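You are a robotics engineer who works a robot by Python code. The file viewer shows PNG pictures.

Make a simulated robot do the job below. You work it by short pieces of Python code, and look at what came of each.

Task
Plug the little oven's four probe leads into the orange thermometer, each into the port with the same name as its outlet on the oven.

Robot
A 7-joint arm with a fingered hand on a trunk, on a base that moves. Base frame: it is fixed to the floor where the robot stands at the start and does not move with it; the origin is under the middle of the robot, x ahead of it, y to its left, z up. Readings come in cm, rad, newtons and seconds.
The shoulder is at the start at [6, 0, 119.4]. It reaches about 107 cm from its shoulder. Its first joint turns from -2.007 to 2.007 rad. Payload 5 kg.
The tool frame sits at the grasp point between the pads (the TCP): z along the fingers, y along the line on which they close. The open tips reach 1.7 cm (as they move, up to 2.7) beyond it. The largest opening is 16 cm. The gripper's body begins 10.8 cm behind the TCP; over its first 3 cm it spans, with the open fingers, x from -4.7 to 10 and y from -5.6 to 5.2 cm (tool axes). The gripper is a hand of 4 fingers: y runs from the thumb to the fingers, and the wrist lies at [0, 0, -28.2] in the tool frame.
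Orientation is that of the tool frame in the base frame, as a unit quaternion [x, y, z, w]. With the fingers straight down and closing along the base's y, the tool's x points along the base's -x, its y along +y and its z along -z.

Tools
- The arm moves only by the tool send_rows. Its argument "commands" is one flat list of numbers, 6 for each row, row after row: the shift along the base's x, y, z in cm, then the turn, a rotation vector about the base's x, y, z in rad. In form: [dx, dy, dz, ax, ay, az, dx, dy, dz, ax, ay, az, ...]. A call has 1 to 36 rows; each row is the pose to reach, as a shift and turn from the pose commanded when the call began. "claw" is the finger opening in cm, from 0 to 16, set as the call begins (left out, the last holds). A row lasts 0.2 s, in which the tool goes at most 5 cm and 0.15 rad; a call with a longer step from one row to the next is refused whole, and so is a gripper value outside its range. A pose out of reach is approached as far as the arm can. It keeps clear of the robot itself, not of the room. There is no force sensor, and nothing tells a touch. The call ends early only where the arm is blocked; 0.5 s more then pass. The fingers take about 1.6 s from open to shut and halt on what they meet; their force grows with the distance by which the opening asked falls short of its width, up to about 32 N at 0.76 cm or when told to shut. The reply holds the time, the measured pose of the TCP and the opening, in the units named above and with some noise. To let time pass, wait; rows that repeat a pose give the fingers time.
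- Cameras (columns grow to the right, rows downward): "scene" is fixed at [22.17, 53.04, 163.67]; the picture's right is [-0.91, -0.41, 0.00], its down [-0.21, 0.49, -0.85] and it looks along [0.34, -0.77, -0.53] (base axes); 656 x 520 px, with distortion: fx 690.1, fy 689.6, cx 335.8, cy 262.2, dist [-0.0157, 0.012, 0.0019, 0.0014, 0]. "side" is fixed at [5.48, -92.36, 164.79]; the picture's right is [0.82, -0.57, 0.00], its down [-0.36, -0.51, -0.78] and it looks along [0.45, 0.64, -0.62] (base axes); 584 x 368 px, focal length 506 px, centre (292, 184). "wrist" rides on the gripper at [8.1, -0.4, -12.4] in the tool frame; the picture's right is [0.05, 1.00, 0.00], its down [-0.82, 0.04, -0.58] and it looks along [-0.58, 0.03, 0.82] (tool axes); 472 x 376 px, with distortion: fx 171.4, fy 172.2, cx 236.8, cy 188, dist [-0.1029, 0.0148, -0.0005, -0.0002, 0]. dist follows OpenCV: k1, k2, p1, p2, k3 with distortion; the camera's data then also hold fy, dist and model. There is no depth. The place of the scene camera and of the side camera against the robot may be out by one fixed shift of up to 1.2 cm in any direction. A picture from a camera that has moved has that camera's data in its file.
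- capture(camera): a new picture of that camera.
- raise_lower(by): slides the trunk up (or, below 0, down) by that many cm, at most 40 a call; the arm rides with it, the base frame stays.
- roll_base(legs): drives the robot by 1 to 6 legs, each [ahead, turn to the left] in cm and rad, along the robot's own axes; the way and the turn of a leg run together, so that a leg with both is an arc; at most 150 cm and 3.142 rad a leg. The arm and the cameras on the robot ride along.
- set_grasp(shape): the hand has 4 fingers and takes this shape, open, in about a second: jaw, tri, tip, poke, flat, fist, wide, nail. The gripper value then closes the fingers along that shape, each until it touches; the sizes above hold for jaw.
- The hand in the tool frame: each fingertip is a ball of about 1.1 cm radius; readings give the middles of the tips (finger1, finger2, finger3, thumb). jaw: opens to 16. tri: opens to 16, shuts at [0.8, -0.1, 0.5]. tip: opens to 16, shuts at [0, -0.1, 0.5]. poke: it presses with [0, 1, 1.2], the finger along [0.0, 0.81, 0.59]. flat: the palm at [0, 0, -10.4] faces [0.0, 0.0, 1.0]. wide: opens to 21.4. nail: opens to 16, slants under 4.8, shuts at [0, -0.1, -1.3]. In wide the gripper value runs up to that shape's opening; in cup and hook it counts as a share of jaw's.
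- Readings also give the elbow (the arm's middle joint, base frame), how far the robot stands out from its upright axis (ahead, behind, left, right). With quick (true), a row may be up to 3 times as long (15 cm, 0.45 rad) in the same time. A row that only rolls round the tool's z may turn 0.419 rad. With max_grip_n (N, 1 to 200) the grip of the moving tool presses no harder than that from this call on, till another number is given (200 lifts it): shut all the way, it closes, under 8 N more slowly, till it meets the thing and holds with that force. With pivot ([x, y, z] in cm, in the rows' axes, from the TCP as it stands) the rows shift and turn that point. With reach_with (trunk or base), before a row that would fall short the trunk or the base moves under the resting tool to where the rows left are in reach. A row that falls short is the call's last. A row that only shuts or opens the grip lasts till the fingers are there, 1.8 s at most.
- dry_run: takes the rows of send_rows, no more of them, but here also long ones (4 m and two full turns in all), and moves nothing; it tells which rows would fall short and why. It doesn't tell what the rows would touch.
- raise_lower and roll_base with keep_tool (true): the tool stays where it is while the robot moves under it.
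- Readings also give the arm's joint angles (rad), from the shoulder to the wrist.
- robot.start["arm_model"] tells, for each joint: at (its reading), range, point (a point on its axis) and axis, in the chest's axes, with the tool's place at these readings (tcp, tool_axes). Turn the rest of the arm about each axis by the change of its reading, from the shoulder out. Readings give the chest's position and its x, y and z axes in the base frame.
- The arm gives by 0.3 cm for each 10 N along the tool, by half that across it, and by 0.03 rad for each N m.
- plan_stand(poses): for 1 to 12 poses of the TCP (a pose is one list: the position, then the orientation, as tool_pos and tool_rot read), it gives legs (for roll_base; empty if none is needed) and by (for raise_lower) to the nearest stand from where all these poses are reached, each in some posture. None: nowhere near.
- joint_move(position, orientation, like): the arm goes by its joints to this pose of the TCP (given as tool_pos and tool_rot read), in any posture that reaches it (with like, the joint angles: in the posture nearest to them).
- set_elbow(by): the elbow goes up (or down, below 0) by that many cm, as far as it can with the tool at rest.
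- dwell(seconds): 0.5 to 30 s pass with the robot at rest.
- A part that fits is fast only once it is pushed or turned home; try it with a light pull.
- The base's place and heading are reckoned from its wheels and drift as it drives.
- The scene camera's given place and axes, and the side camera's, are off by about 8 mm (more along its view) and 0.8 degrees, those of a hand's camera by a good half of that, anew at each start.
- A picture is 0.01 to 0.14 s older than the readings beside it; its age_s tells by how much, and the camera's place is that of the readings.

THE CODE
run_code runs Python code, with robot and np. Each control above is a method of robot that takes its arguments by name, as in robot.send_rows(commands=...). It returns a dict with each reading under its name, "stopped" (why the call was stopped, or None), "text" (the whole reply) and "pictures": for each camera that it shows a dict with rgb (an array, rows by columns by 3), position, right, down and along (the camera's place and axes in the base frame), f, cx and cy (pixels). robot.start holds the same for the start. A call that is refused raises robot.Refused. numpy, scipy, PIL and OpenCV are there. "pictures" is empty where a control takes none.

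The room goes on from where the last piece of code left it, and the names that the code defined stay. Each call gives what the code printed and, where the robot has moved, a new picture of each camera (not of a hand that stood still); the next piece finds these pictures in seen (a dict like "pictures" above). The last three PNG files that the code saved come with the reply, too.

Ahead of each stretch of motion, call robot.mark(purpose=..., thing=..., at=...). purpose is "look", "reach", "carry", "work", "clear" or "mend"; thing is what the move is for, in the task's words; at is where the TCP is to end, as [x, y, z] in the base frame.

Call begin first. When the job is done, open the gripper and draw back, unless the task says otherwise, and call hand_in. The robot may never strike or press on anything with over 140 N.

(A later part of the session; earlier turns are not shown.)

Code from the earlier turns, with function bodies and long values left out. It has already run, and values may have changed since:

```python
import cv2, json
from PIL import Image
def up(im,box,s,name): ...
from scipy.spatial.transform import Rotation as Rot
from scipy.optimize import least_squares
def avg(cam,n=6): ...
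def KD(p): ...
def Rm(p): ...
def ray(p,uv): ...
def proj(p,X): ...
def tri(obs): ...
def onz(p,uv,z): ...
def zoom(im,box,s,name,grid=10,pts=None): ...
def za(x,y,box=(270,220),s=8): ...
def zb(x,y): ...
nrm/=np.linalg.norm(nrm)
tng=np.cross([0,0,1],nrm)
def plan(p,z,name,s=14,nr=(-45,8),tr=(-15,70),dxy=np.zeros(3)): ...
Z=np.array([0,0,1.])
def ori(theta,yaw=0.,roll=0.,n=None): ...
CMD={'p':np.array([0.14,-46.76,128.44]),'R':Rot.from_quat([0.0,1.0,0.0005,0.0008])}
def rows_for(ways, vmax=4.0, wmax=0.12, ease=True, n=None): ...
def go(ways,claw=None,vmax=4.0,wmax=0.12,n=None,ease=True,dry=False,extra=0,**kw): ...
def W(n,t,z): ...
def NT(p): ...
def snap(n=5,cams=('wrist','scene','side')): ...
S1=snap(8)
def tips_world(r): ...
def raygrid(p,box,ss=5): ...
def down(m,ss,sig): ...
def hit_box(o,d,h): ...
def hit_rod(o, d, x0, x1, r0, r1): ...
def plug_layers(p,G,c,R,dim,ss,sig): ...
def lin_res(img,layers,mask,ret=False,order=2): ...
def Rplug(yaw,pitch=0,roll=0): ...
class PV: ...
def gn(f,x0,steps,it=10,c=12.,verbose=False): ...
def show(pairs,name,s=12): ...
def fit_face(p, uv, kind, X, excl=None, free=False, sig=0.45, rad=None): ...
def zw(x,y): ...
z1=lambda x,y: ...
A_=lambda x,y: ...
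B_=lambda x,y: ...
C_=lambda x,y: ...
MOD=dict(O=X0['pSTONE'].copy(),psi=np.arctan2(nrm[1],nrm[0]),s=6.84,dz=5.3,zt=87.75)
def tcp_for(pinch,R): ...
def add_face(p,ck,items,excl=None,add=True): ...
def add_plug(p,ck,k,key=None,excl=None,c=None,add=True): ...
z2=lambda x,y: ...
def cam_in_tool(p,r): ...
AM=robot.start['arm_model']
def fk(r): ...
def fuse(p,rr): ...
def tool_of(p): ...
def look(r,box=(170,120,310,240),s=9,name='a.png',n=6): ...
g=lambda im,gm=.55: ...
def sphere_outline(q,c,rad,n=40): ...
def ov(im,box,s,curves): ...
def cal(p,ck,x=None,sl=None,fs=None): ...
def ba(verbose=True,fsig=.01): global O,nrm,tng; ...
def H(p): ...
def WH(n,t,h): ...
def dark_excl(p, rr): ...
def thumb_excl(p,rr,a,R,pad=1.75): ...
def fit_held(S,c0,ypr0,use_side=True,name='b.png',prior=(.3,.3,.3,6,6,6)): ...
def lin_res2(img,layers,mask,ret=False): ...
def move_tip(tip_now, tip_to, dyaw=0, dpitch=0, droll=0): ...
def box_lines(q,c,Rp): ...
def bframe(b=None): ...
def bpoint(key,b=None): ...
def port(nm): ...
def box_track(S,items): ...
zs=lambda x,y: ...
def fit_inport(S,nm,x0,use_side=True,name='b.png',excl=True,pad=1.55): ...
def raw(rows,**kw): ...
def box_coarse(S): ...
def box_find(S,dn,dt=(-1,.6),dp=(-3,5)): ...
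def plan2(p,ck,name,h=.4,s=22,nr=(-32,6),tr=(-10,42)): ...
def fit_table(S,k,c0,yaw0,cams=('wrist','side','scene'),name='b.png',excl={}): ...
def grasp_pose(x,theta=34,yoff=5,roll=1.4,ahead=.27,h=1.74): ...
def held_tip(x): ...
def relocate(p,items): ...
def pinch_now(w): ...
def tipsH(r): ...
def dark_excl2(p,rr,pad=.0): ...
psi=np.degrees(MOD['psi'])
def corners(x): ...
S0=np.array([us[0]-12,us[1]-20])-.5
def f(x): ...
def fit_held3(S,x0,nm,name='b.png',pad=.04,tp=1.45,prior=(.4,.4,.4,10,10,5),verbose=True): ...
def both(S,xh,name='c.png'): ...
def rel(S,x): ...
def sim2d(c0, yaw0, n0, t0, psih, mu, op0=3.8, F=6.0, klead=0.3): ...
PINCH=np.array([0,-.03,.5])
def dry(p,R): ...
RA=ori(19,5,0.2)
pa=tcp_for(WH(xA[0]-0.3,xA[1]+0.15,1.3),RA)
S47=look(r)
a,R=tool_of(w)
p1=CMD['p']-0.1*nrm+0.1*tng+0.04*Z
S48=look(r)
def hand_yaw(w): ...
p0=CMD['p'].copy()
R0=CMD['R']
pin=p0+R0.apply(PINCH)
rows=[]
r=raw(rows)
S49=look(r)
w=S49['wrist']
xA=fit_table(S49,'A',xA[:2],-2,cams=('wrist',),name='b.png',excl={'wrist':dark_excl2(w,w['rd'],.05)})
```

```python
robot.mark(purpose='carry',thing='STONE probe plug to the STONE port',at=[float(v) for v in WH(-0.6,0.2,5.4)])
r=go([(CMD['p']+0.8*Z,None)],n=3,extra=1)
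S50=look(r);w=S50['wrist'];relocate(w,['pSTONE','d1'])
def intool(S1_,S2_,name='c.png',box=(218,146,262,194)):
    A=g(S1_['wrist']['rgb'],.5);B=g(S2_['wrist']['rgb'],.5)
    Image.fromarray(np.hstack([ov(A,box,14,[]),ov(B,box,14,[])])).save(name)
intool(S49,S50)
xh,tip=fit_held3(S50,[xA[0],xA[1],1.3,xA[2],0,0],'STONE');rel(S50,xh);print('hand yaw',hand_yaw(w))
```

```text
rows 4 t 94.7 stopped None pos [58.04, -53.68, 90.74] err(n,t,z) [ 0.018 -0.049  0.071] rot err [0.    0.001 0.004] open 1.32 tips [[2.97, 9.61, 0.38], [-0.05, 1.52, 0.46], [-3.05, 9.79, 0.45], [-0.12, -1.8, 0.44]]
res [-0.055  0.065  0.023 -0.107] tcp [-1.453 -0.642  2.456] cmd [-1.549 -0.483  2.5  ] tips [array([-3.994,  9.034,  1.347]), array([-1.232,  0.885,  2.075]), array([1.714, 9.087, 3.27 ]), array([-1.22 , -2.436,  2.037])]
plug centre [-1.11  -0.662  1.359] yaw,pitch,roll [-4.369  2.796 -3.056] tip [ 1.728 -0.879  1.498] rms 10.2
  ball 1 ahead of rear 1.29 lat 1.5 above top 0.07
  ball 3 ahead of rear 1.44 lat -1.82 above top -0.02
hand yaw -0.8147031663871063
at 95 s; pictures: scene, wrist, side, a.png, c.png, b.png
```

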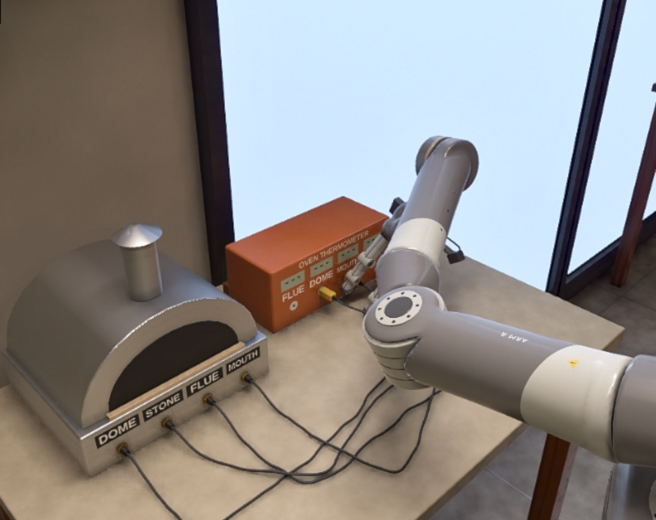

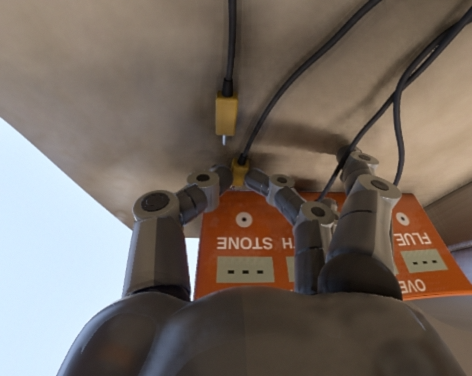

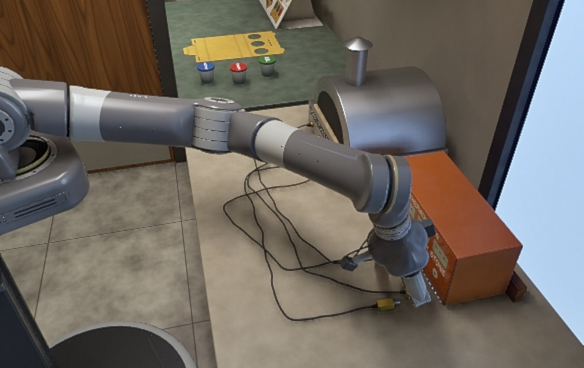

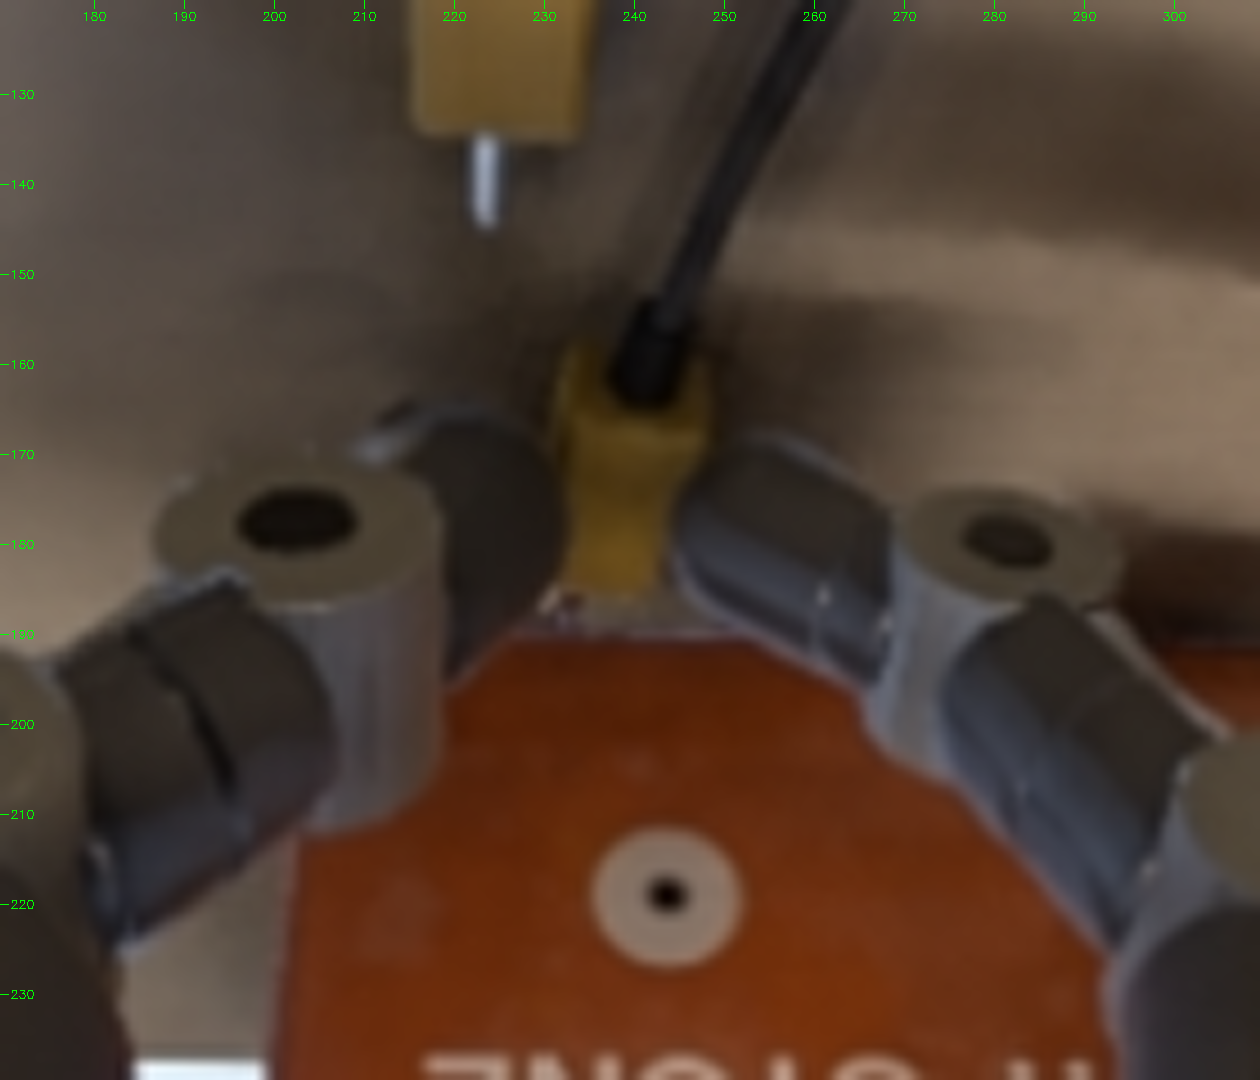

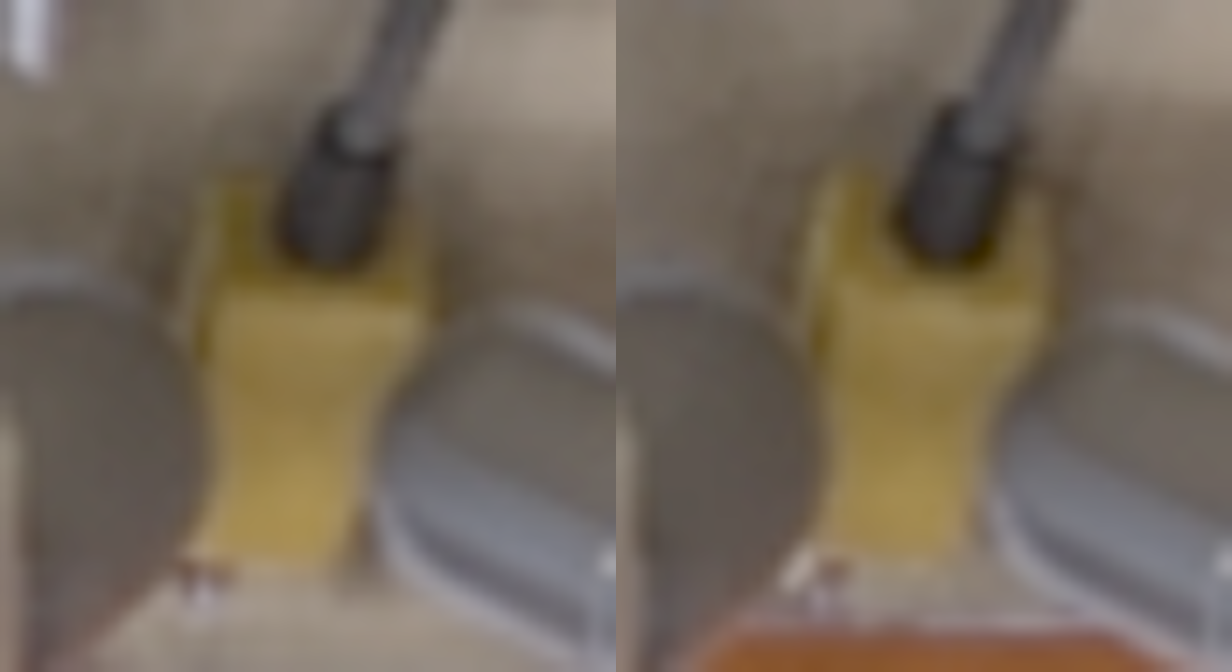

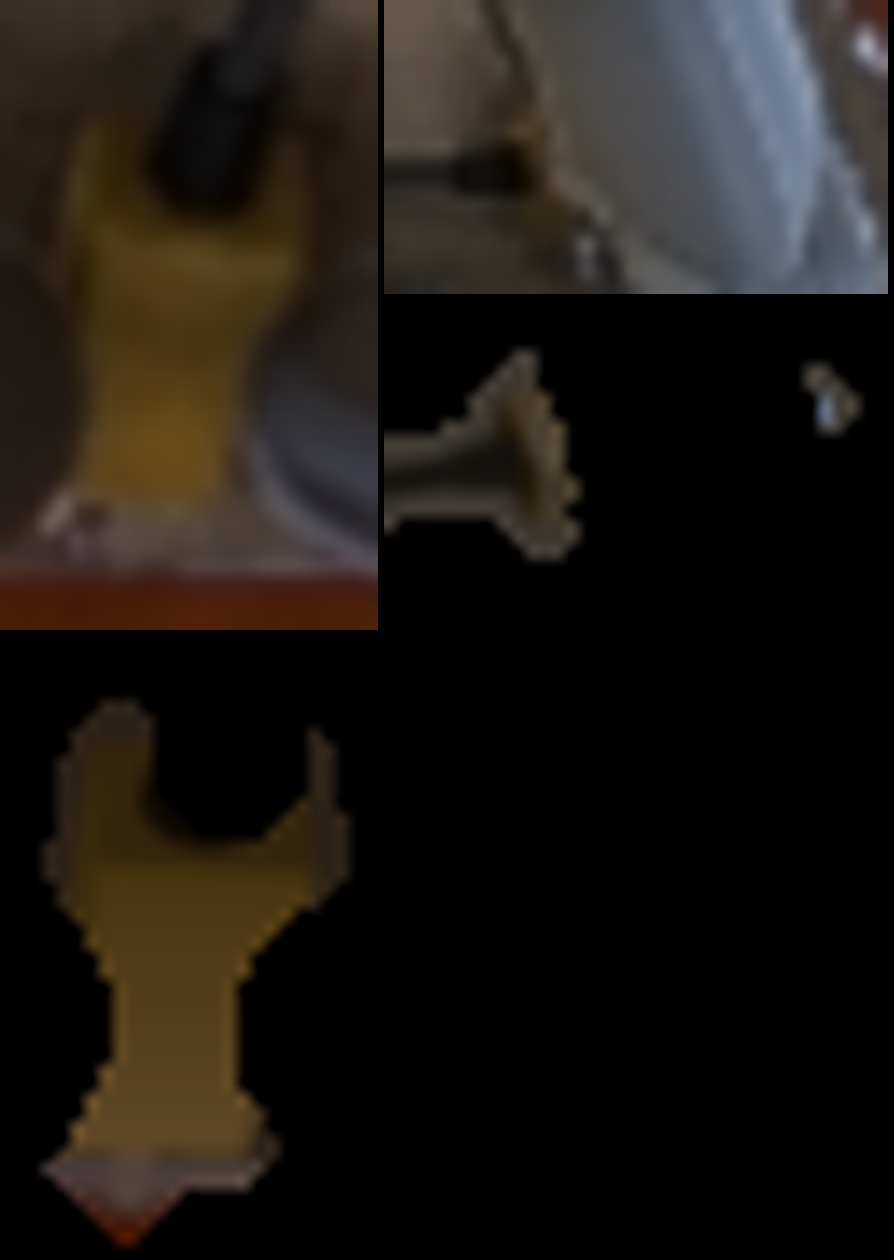

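```python
a,R=tool_of(S49['wrist']);cT=R.T@(WH(xA[0],xA[1],.585)-a);RpT=R.T@Rplug(psi-9.6)
tipT=cT+RpT[:,0]*2.85
a,R=tool_of(S50['wrist']);tip=a+R@tipT-0.03*Z;print(H(tip))
p1,R1=move_tip(tip,port('STONE')-0.65*nrm+0.02*Z,dyaw=10);print(H(p1))
r=go([(p1,R1)],n=5,extra=1)
S51=look(r);w=S51['wrist'];relocate(w,['d4']);print(r['elbow'],r['joint angles'])
intool(S50,S51)
a,R=tool_of(w);print('tip by grip',H(a+R@tipT),'port',H(port('STONE')))
c=a+R@cT;Rp=R@RpT
def both2(S,c,Rp,name='b.png'):
    w=S['wrist'];q=cal(w,'wrist');qs=cal(S['side'],'side')
    uv=proj(q,c)[0].astype(int);us=proj(qs,c)[0].astype(int)
    Image.fromarray(np.vstack([np.hstack([ov(g(w['rgb']),(uv[0]-18,uv[1]-16,uv[0]+18,uv[1]+26),14,box_lines(q,c,Rp)*k),ov(g(S['side']['rgb'],.8),(us[0]-16,us[1]-21,us[0]+26,us[1]+21),14,box_lines(qs,c,Rp)*k)]) for k in(0,1)])).save(name)
both2(S51,c,Rp)
```

```text
[ 1.719 -1.272  1.175]
[-0.618  0.285  5.535]
rows 6 t 96.1 stopped None pos [59.19, -53.38, 93.7] err(n,t,z) [ 0.055 -0.128 -0.004] rot err [-0.004  0.001 -0.003] open 1.23 tips [[3.02, 10.21, 0.06], [-0.07, 1.45, 0.64], [-2.99, 10.21, 0.06], [-0.02, -1.78, 0.3]]
res [-0.01  -0.026] tcp [-0.569  0.233  5.44 ] cmd [-0.618  0.285  5.535] tips [array([-4.921,  9.913,  4.585]), array([-0.515,  1.72 ,  4.889]), array([ 0.685, 10.736,  6.587]), array([-0.181, -1.502,  5.127])]
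[41.9, -13.72, 113.31] [0.271, 1.777, -1.864, 1.244, 1.497, 2.063, 2.826]
tip by grip [2.669 0.136 4.203] port [3.388 0.075 4.19 ]
at 97 s; pictures: scene, wrist, side, a.png, c.png, b.png
```

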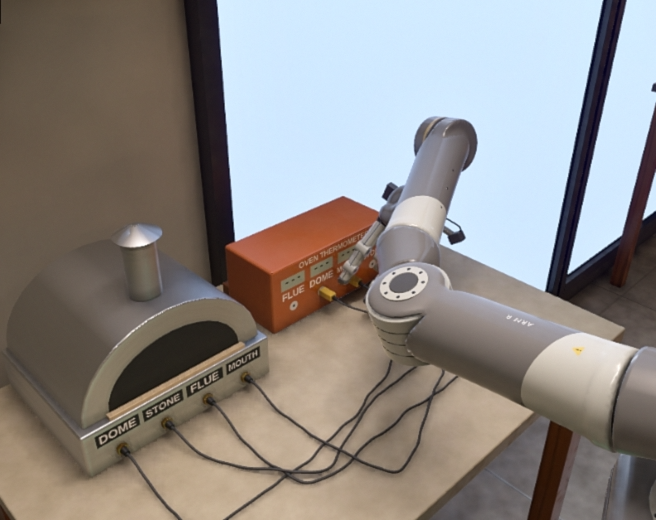

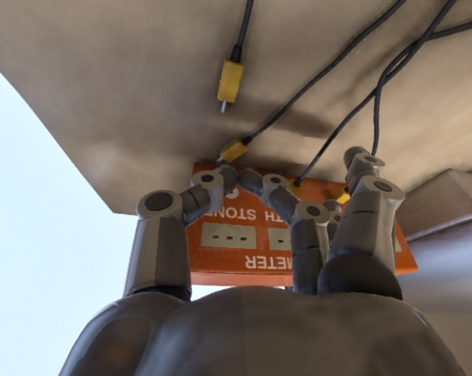

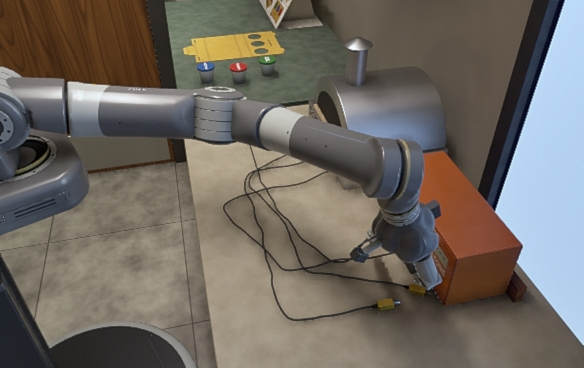

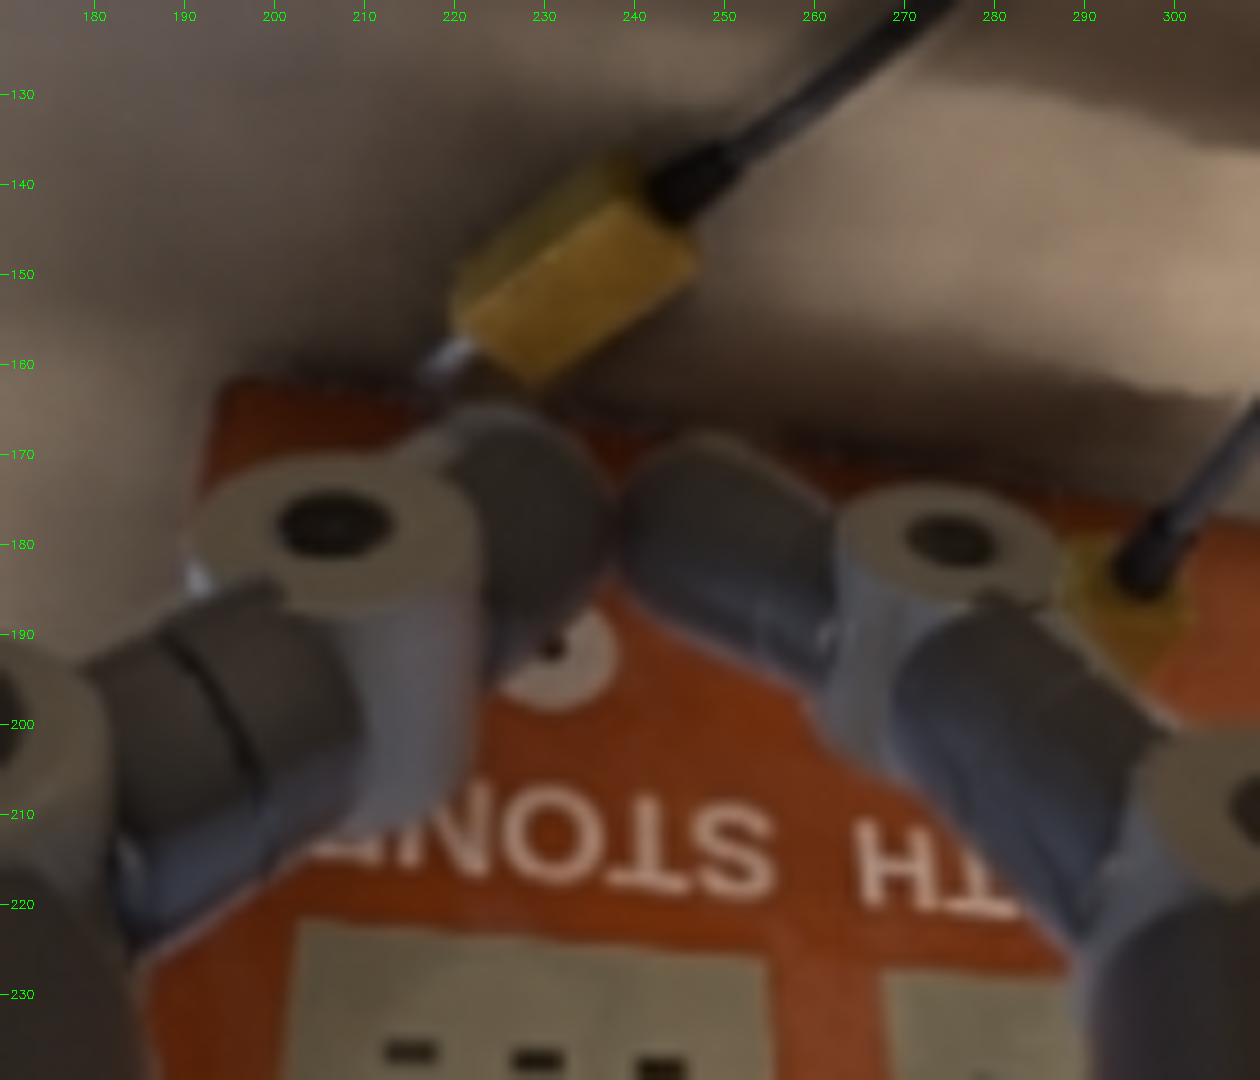

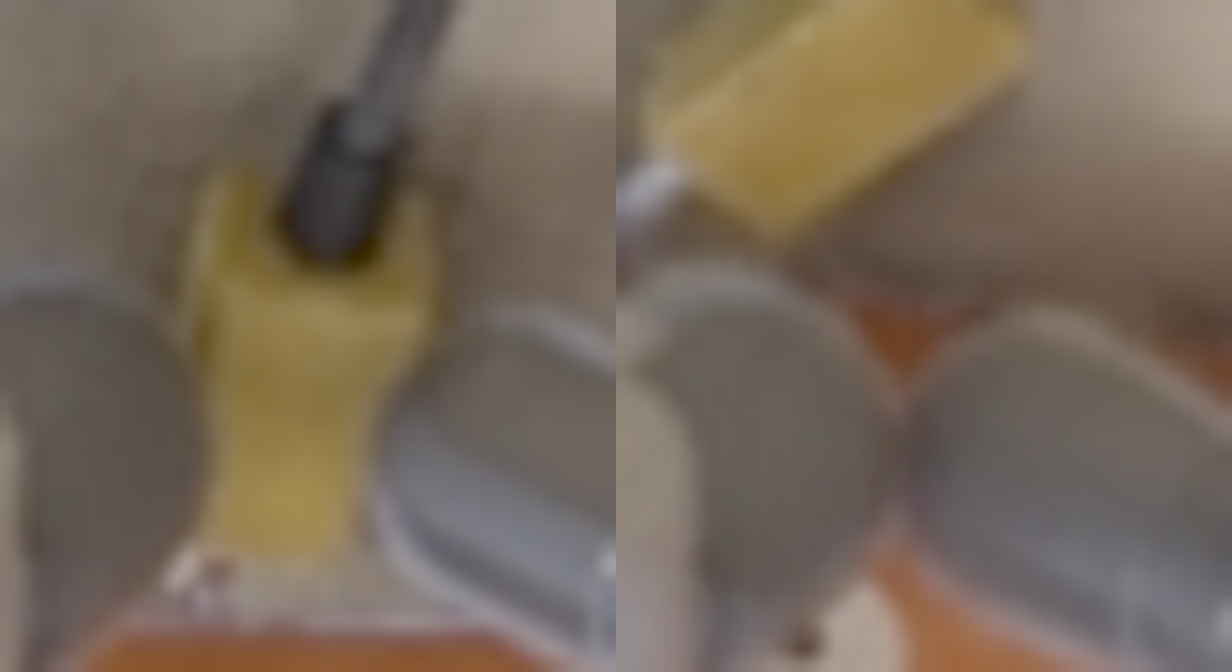

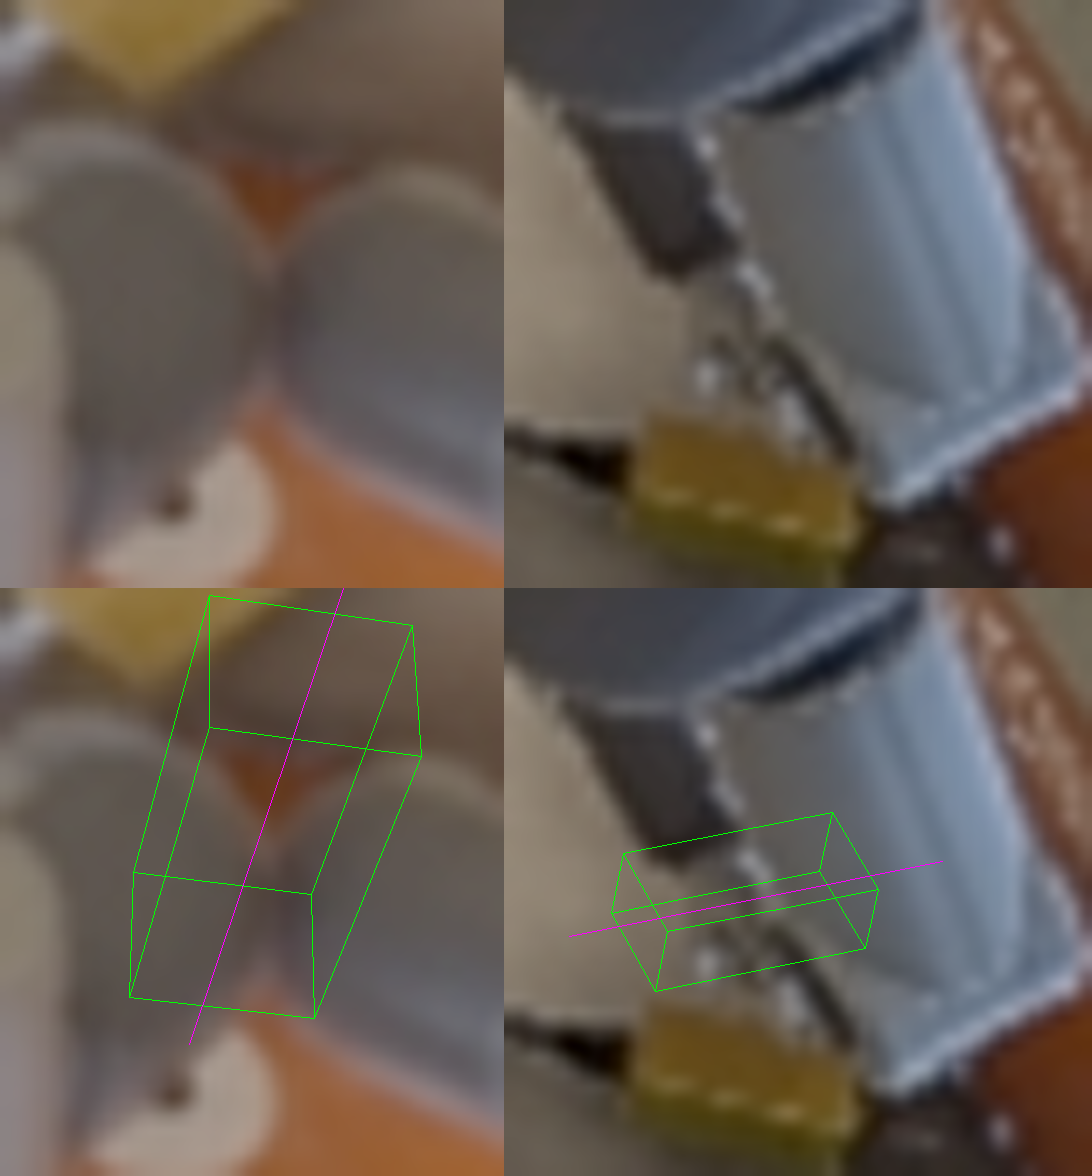

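```python
S52=look(r);w=S52['wrist'];relocate(w,['d4'])
xA=fit_table(S52,'A',(0.5,-0.3),-33,cams=('wrist','side'),name='b.png',excl={'wrist':dark_excl(w,w['rd'])})
plan2(S52['side'],'side','c.png',h=0.3,nr=(-35,8),tr=(-10,60),s=17)
plan2(S0['scene'],'scene','d.png',h=0.2,nr=(-35,8),tr=(-10,60),s=17) if isinstance(S0,dict) else plan2(S1['scene'],'scene','d.png',h=0.2,nr=(-35,8),tr=(-10,60),s=17)
plan2(S52['scene'],'scene','a.png',h=0.2,nr=(-35,8),tr=(-10,60),s=17)
```

```text
res [-0.009 -0.026] tcp [-0.571  0.234  5.437] cmd [-0.618  0.285  5.535] tips [array([-4.923,  9.914,  4.582]), array([-0.517,  1.721,  4.886]), array([ 0.684, 10.736,  6.584]), array([-0.183, -1.501,  5.124])]
A ('wrist', 'side') [  0.193  -0.228 -34.722] 8.4 rear [-1.04   0.626  0.585]
at 97 s; pictures: c.png, d.png, a.png
```

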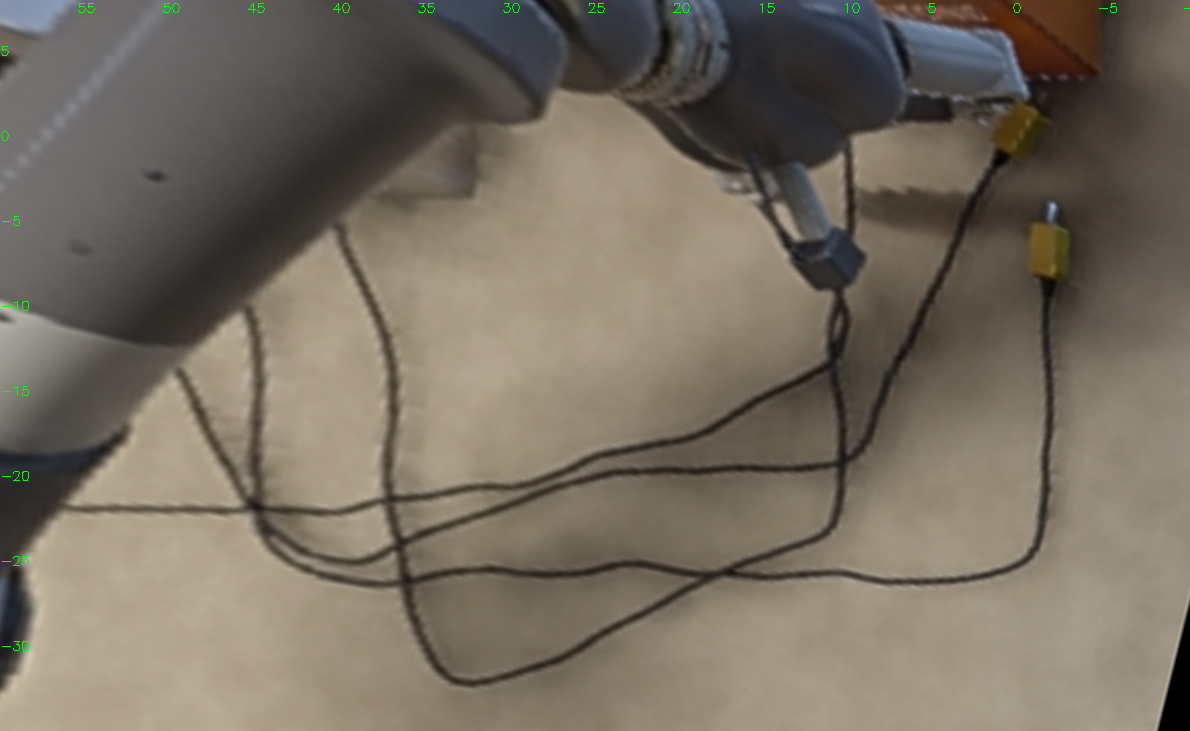

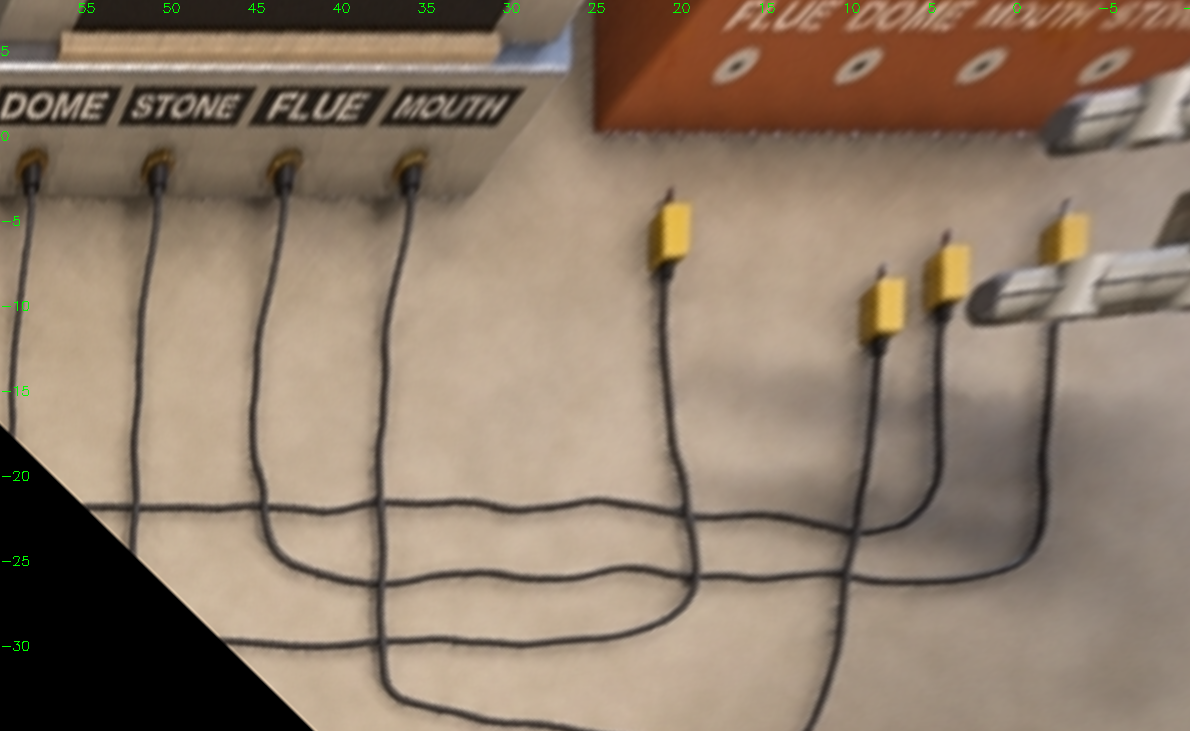

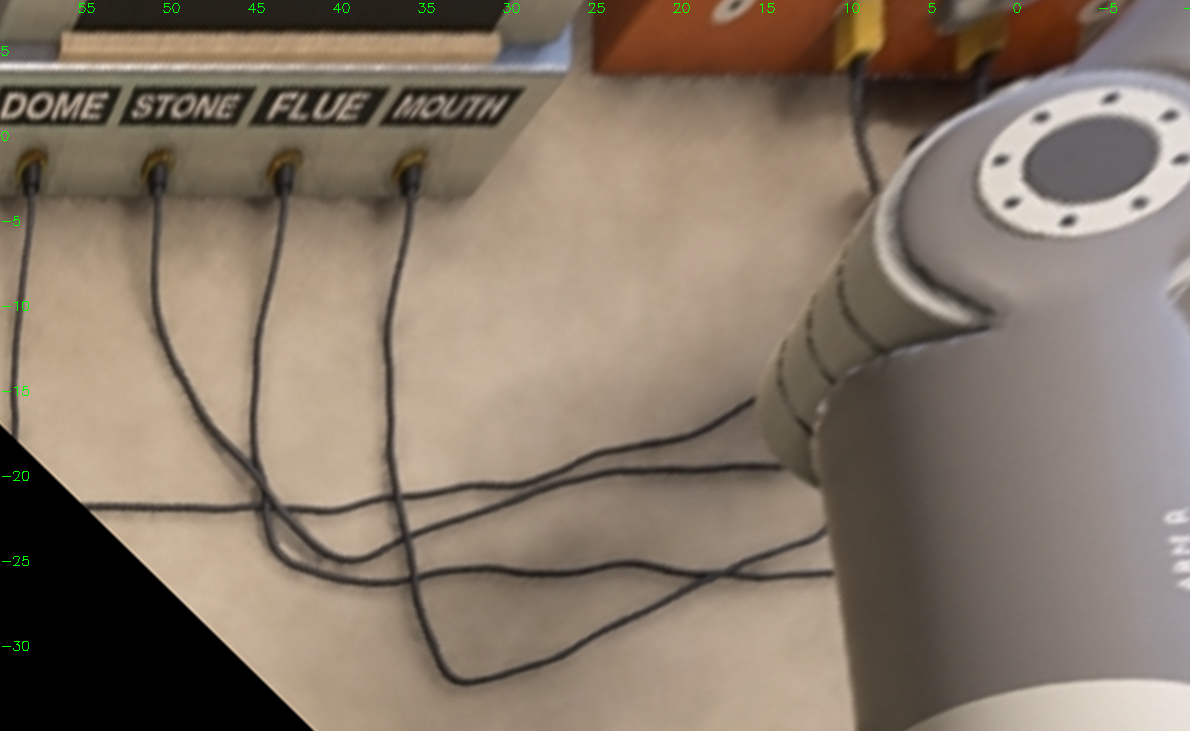

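```python
from scipy.interpolate import splprep,splev
init=np.array([(-5,52.2),(-12,52.1),(-20,52.1),(-26,52.0),(-28.8,50.8),(-29.8,47.5),(-30,42),(-29.6,35),(-29.8,28),(-29.2,23),(-28,20.2),(-26,19.1),(-22,19.4),(-17,20.3),(-12,20.8),(-7.6,20.9)])
tck,u_=splprep(init.T,s=0,k=2);dd=np.array(splev(np.linspace(0,1,2000),tck)).T;ss=np.r_[0,np.cumsum(np.linalg.norm(np.diff(dd,axis=0),axis=1))]
NS=30;Pn=np.c_[np.interp(np.linspace(0,ss[-1],NS+1),ss,dd[:,0]),np.interp(np.linspace(0,ss[-1],NS+1),ss,dd[:,1])]
Pn=np.vstack([Pn,Pn[-1]+[3,0.15]]);Ls=np.linalg.norm(np.diff(Pn,axis=0),axis=1);th0=np.unwrap(np.arctan2(*np.diff(Pn,axis=0).T[::-1]));k0=np.diff(th0);NS+=1
def nodes(th): return np.vstack([Pn[0],Pn[0]+np.cumsum(np.c_[np.cos(th),np.sin(th)]*Ls[:,None],0)])
Dm=np.diff(np.eye(NS),axis=0);Tri=np.tril(np.ones((NS,NS)))
def step(th,B,wf,goal=None,it=25):
    X0=nodes(th)[1:];th=th.copy();kb=B/Ls[0]
    for i in range(it):
        X=nodes(th)[1:];Jx=Tri*(-np.sin(th)*Ls);Jy=Tri*(np.cos(th)*Ls);d=X-X0
        ww=wf/np.sqrt((d**2).sum(1)+(.3*.7**i+.004)**2)
        Hs=kb*Dm.T@Dm+Jx.T@(ww[:,None]*Jx)+Jy.T@(ww[:,None]*Jy);gr=kb*Dm.T@(Dm@th-k0)+Jx.T@(ww*d[:,0])+Jy.T@(ww*d[:,1])
        Hs[0,0]+=2*kb;gr[0]+=2*kb*(th[0]-th0[0]);F=np.zeros(3)
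        if goal is not None:
            K=3000.;e=X[-2]-goal[:2];Hs+=K*(np.outer(Jx[-2],Jx[-2])+np.outer(Jy[-2],Jy[-2]));gr+=K*(Jx[-2]*e[0]+Jy[-2]*e[1])
            ea=(th[-1]-np.radians(goal[2])+np.pi)%(2*np.pi)-np.pi;Hs[-1,-1]+=K*30;gr[-1]+=K*30*ea;F=np.r_[K*e,K*30*ea]
        dth=np.linalg.solve(Hs+np.eye(NS)*kb*.02,gr);th-=dth*min(1,.15/np.abs(dth).max())
    return th,F
def drag(th,B,wf,way,ds=.7):
    cur=np.r_[nodes(th)[-2],(np.degrees(th[-1])+180)%360-180]
    for gl in way:
        gl=np.array(gl,float);n_=int(max(np.linalg.norm(gl[:2]-cur[:2])/ds,abs(gl[2]-cur[2])/6))+1
        for k in range(1,n_+1): th,F=step(th,B,wf,cur+(gl-cur)*k/n_)
        cur=gl
    return th,F
def free(th,B,wf):
    for k in range(4): th,_=step(th,B,wf)
    return th
def fw(lp,lift=False):
    wf=Ls.copy();wf[-2:]=lp/2
    if lift: wf[-8:]=0.02
    return wf
im=np.array(Image.open('c.png'));px=lambda X:np.c_[(60-X[:,1])*17,(8-X[:,0])*17].astype(np.int32)
STATE={}
for B,col in((150,(255,0,0)),(500,(0,255,0)),(1500,(0,0,255)),(5000,(255,255,0))):
    th,F=drag(th0,B,fw(15,True),[(-7,17,5),(-5.3,6,0),(-3,0,0),(-1.7,.1,0)],ds=1.)
    th=free(th,B,fw(15));STATE[B]=th;X=nodes(th);print(B,'held force',F.round(1),'tail',X[-2],'yaw',(np.degrees(th[-1])+180)%360-180)
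    cv2.polylines(im,[px(X)],False,col,1)
Image.fromarray(im).save('b.png')
```

```text
150 held force [-234.   287.1  -37.6] tail [-1.68   0.434] yaw -14.162886523583865
500 held force [-302.1  320.5  -90.9] tail [-1.786  0.22 ] yaw -32.779534875521904
1500 held force [ -25.2   41.8 -211.8] tail [-1.704  0.387] yaw -34.882010160044416
5000 held force [ -29.2   58.8 -466. ] tail [-1.408  1.294] yaw -26.578747833215147
at 97 s; pictures: b.png
```

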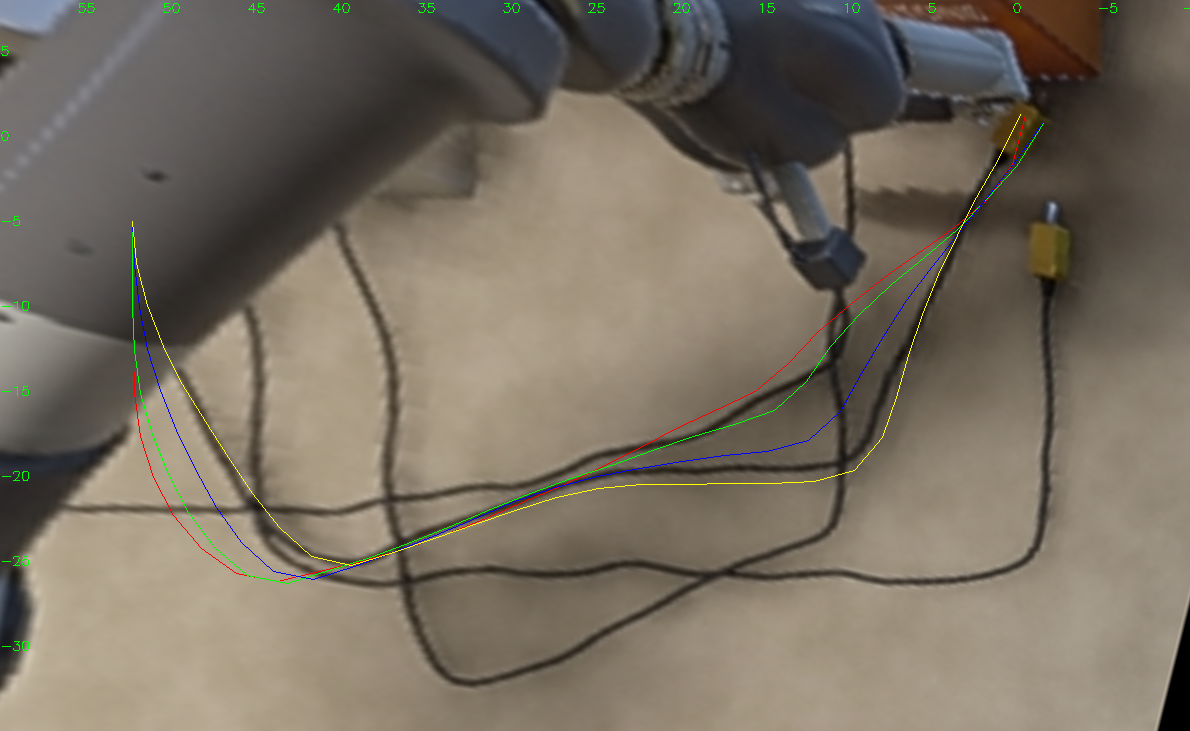

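```python
import time as _t;t0_=_t.time()
ST={}
for B,lp in((2500,15),(4000,15),(4000,35)):
    th,F=drag(th0,B,fw(lp,True),[(-7,17,5),(-5.3,6,0),(-3,0,0),(-1.7,.1,0)],ds=1.)
    th=free(th,B,fw(lp));th,F=drag(th,B,fw(lp),[(-2.6,-.6,0),(-1.1,.5,-33)]);th=free(th,B,fw(lp));ST[B,lp]=th
    print(B,lp,'start',nodes(th)[-2],round((np.degrees(th[-1])+180)%360-180,1))
for way in ([(-5,3,5)],[(-8,3,5)],[(-8,3,20)],[(-11,3,10)],[(-11,3,25)],[(-8,5,10)],[(-8,5,25)],[(-5,5,15)],[(-14,3,15)],[(-9,1.5,15),(-8,4,15)],[(-12,2,20),(-8,3.5,10)]):
    out=[]
    for (B,lp),th in ST.items():
        t2,F=drag(th,B,fw(lp),way,ds=1.);t2=free(t2,B,fw(lp));out.append(np.r_[nodes(t2)[-2],(np.degrees(t2[-1])+180)%360-180].round(1))
    print(way,*out)
print(_t.time()-t0_)
```

```text
2500 15 start [-1.138  0.563] -34.3
4000 15 start [-1.138  0.53 ] -33.2
4000 35 start [-1.132  0.513] -33.0
[(-5, 3, 5)] [ -4.9   3.  -16. ] [ -4.8   3.  -16. ] [ -4.9   3.  -12.8]
[(-8, 3, 5)] [ -7.8   2.9 -14.9] [ -7.8   2.9 -15.3] [ -7.9   3.  -11.6]
[(-8, 3, 20)] [ -7.6   2.8 -15.4] [ -7.5   2.8 -15.8] [ -7.9   3.  -11.4]
[(-11, 3, 10)] [-10.7   2.8 -15.2] [-10.7   2.8 -16. ] [-10.9   3.  -11.6]
[(-11, 3, 25)] [-10.4   2.6 -16. ] [-10.3   2.5 -16.6] [-10.8   3.  -11.4]
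[(-8, 5, 10)] [-7.8  4.9 -6.8] [-7.8  4.9 -8. ] [-7.9  5.  -3.8]
[(-8, 5, 25)] [-7.5  4.7 -7.4] [-7.5  4.7 -8.5] [-7.8  5.  -3.5]
[(-5, 5, 15)] [-4.8  4.9 -7.9] [-4.7  4.9 -8.5] [-4.9  5.  -4.6]
[(-14, 3, 15)] [-13.6   2.6 -16.6] [-13.5   2.6 -17.8] [-13.8   3.  -12.7]
[(-9, 1.5, 15), (-8, 4, 15)] [ -7.7   3.8 -11.1] [ -7.6   3.8 -11.7] [-7.9  4.  -7.3]
[(-12, 2, 20), (-8, 3.5, 10)] [ -7.9   3.5 -12.8] [ -7.9   3.5 -13.3] [ -8.    3.5 -10.3]
5.567606687545776
at 97 s; pictures: none, as the robot has not moved
```

```python
print(json.dumps(robot.start['arm_model'])[:1500])
print(r['joint angles'],r['chest position'],r['elbow'])
```

```text
{"at": [1.07181, 0.12165, -0.68818, 1.59802, -0.45797, 1.74428, 2.40943], "range": [[-1.95477, 1.95477], [-0.31416, 2.70526], [-2.56563, 2.56563], [0.03491, 2.56563], [-2.86234, 2.86234], [-2.86234, 2.86234], [-3.00197, 3.00197]], "point": [[6.0, 0.01, -9.99], [6.0, 0.01, 0.01], [6.68, -1.23, 11.53], [7.49, -7.97, 38.04], [5.28, -20.75, 40.43], [0.14, -46.79, 37.21], [0.15, -46.79, 30.21]], "axis": [[0.0, -0.0001, -1.0], [0.8781, 0.4785, 0.0], [0.0581, -0.1065, 0.9926], [0.9799, -0.1841, -0.0771], [-0.1924, -0.9739, -0.1207], [0.6446, -0.5791, -0.4992], [0.0013, -0.0004, -1.0]], "slides": [false, false, false, false, false, false, false], "tcp": [0.17, -46.8, 9.03], "tool_axes": [[-1.0, 0.0001, -0.0013], [0.0001, 1.0, -0.0004], [0.0013, -0.0004, -1.0]]}
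[0.271, 1.777, -1.864, 1.244, 1.497, 2.063, 2.826] [0.06, -0.01, 120.29] [41.9, -13.72, 113.31]
at 97 s; pictures: none, as the robot has not moved
```

```python
AX=np.array(AM['axis']);AX/=np.linalg.norm(AX,axis=1)[:,None];PTS=np.array(AM['point']);RNG=np.array(AM['range'])
def fkq(qq,chest):
    q=np.array(qq)-np.array(AM['at']);p=np.array([AM['tcp'],PTS[3],PTS[5]],float);R=np.array(AM['tool_axes']).T
    for i in range(6,-1,-1):
        Q=Rot.from_rotvec(AX[i]*q[i]).as_matrix();m=np.array([True,i<3,i<5]);p[m]=PTS[i]+(p[m]-PTS[i])@Q.T;R=Q@R
    return p+chest,R
def ik(p,Rt,chest,q0,zel=None,q7=None):
    def f(q):
        P,R=fkq(q,chest);e=np.r_[P[0]-p,(Rot.from_matrix(R)*Rt.inv()).as_rotvec()*30]
        return np.r_[e,(P[1,2]-zel) if zel is not None else (q[6]-q7)*30]
    s=least_squares(f,q0);return s.x,fkq(s.x,chest)[0],s.cost
q0=np.array(r['joint angles'])
for chest in ([0,0,120],[0,0,135],[10,0,120],[0,10,120],[15,0,130]):
  for pos in ((-7.5,4),(-8,-2)):
    for th in (19,28):
        out=[]
        for ze in (135,125,115,108):
            q_,P,cst=ik(WH(*pos,1.8),ori(th,0,0),np.array(chest,float),q0,zel=ze)
            out.append((ze,round(float(np.degrees(q_[6]-3.0)),1)) if cst<.01 else (ze,None))
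        print(chest,pos,th,out)
```

```text
[0, 0, 120] (-7.5, 4) 19 [(135, 2.0), (125, -5.0), (115, -8.6), (108, -10.1)]
[0, 0, 120] (-7.5, 4) 28 [(135, -12.5), (125, -14.1), (115, -13.9), (108, -12.8)]
[0, 0, 120] (-8, -2) 19 [(135, 1.1), (125, -7.3), (115, -11.2), (108, -12.5)]
[0, 0, 120] (-8, -2) 28 [(135, -13.8), (125, -16.7), (115, -16.9), (108, -15.7)]
[0, 0, 135] (-7.5, 4) 19 [(135, -4.4), (125, -3.5), (115, 0.6), (108, 7.9)]
[0, 0, 135] (-7.5, 4) 28 [(135, -17.7), (125, -12.1), (115, -4.3), (108, 4.8)]
[0, 0, 135] (-8, -2) 19 [(135, -5.9), (125, -5.8), (115, -1.6), (108, 7.3)]
[0, 0, 135] (-8, -2) 28 [(135, -19.4), (125, -14.7), (115, -7.0), (108, 2.9)]
[10, 0, 120] (-7.5, 4) 19 [(135, -16.1), (125, -21.6), (115, -25.5), (108, -28.2)]
[10, 0, 120] (-7.5, 4) 28 [(135, -29.3), (125, -30.7), (115, -31.4), (108, -31.6)]
[10, 0, 120] (-8, -2) 19 [(135, -17.0), (125, -23.5), (115, -27.8), (108, -30.5)]
[10, 0, 120] (-8, -2) 28 [(135, -30.2), (125, -32.7), (115, -33.9), (108, -34.2)]
[0, 10, 120] (-7.5, 4) 19 [(135, 13.4), (125, 0.1), (115, -4.1), (108, -4.4)]
[0, 10, 120] (-7.5, 4) 28 [(135, -4.1), (125, -9.8), (115, -10.2), (108, -8.3)]
[0, 10, 120] (-8, -2) 19 [(135, 22.7), (125, 1.0), (115, -3.8), (108, -3.1)]
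[0, 10, 120] (-8, -2) 28 [(135, 0.2), (125, -9.6), (115, -10.4), (108, -8.0)]
[15, 0, 130] (-7.5, 4) 19 [(135, -29.4), (125, -30.0), (115, -29.5), (108, -28.3)]
[15, 0, 130] (-7.5, 4) 28 [(135, -41.9), (125, -39.1), (115, -35.4), (108, -31.3)]
[15, 0, 130] (-8, -2) 19 [(135, -30.1), (125, -31.6), (115, -31.5), (108, -30.1)]
[15, 0, 130] (-8, -2) 28 [(135, -42.3), (125, -40.6), (115, -37.6), (108, -33.5)]
at 97 s; pictures: none, as the robot has not moved
```

```python
RA=ori(24,7,1.2)
pa=tcp_for(WH(xA[0]-0.38,-0.72,1.3),RA);pa[2]=MOD['zt']+1.82
print(H(pa))
for f_ in [(3,12.4,-1.4),(-3,12.4,-1.4),(3,9.8,.35),(-3,9.8,.35),(0,3.25,.6),(0,-3.5,.4)]: print(H(pa+RA.apply(f_)))
robot.mark(purpose='mend',thing='STONE probe plug, slipped onto the table',at=[float(v) for v in pa])
r=go([(pa+2.4*Z,RA),(pa,RA)],claw=4.5,vmax=1.2,wmax=.08,extra=1,max_grip_n=8)
S53=look(r);w=S53['wrist'];relocate(w,['pSTONE'])
xA=fit_table(S53,'A',xA[:2],xA[2],cams=('wrist',),name='b.png',excl={'wrist':dark_excl(w,w['rd'])})
a,R=tool_of(w);print('pinch',H(a+R@np.array([0,-.03,.5])));print(r['elbow'],r['joint angles'])
```

```text
[-0.391 -0.725  1.82 ]
[-5.187 11.176  2.138]
[ 0.259 11.793  4.578]
[-4.168  8.716  0.486]
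[1.279 9.333 2.926]
[-0.546  2.542  1.34 ]
[ 0.196 -4.17   1.381]
rows 7 t 98.2 stopped None pos [58.97, -54.35, 90.23] err(n,t,z) [-0.033 -0.104  0.241] rot err [ 0.002  0.003 -0.001] open 4.46 tips [[2.98, 12.55, -1.47], [-0.03, 3.2, 0.55], [-3.04, 12.4, -1.42], [-0.05, -3.45, 0.48]]
res [-0.007 -0.002] tcp [-0.365 -0.784  1.907] cmd [-0.391 -0.725  1.82 ] tips [array([-5.169, 11.271,  2.307]), array([-0.503,  2.433,  1.482]), array([ 0.343, 11.738,  4.688]), array([ 0.287, -4.17 ,  1.417])]
A ('wrist',) [  0.189  -0.265 -36.561] 7.3 rear [-1.016  0.628  0.585]
pinch [-0.162 -0.78   1.449]
[41.18, -13.35, 110.83] [0.265, 1.84, -1.829, 1.295, 1.656, 1.977, 2.854]
at 98 s; pictures: scene, wrist, side, a.png, b.png
```

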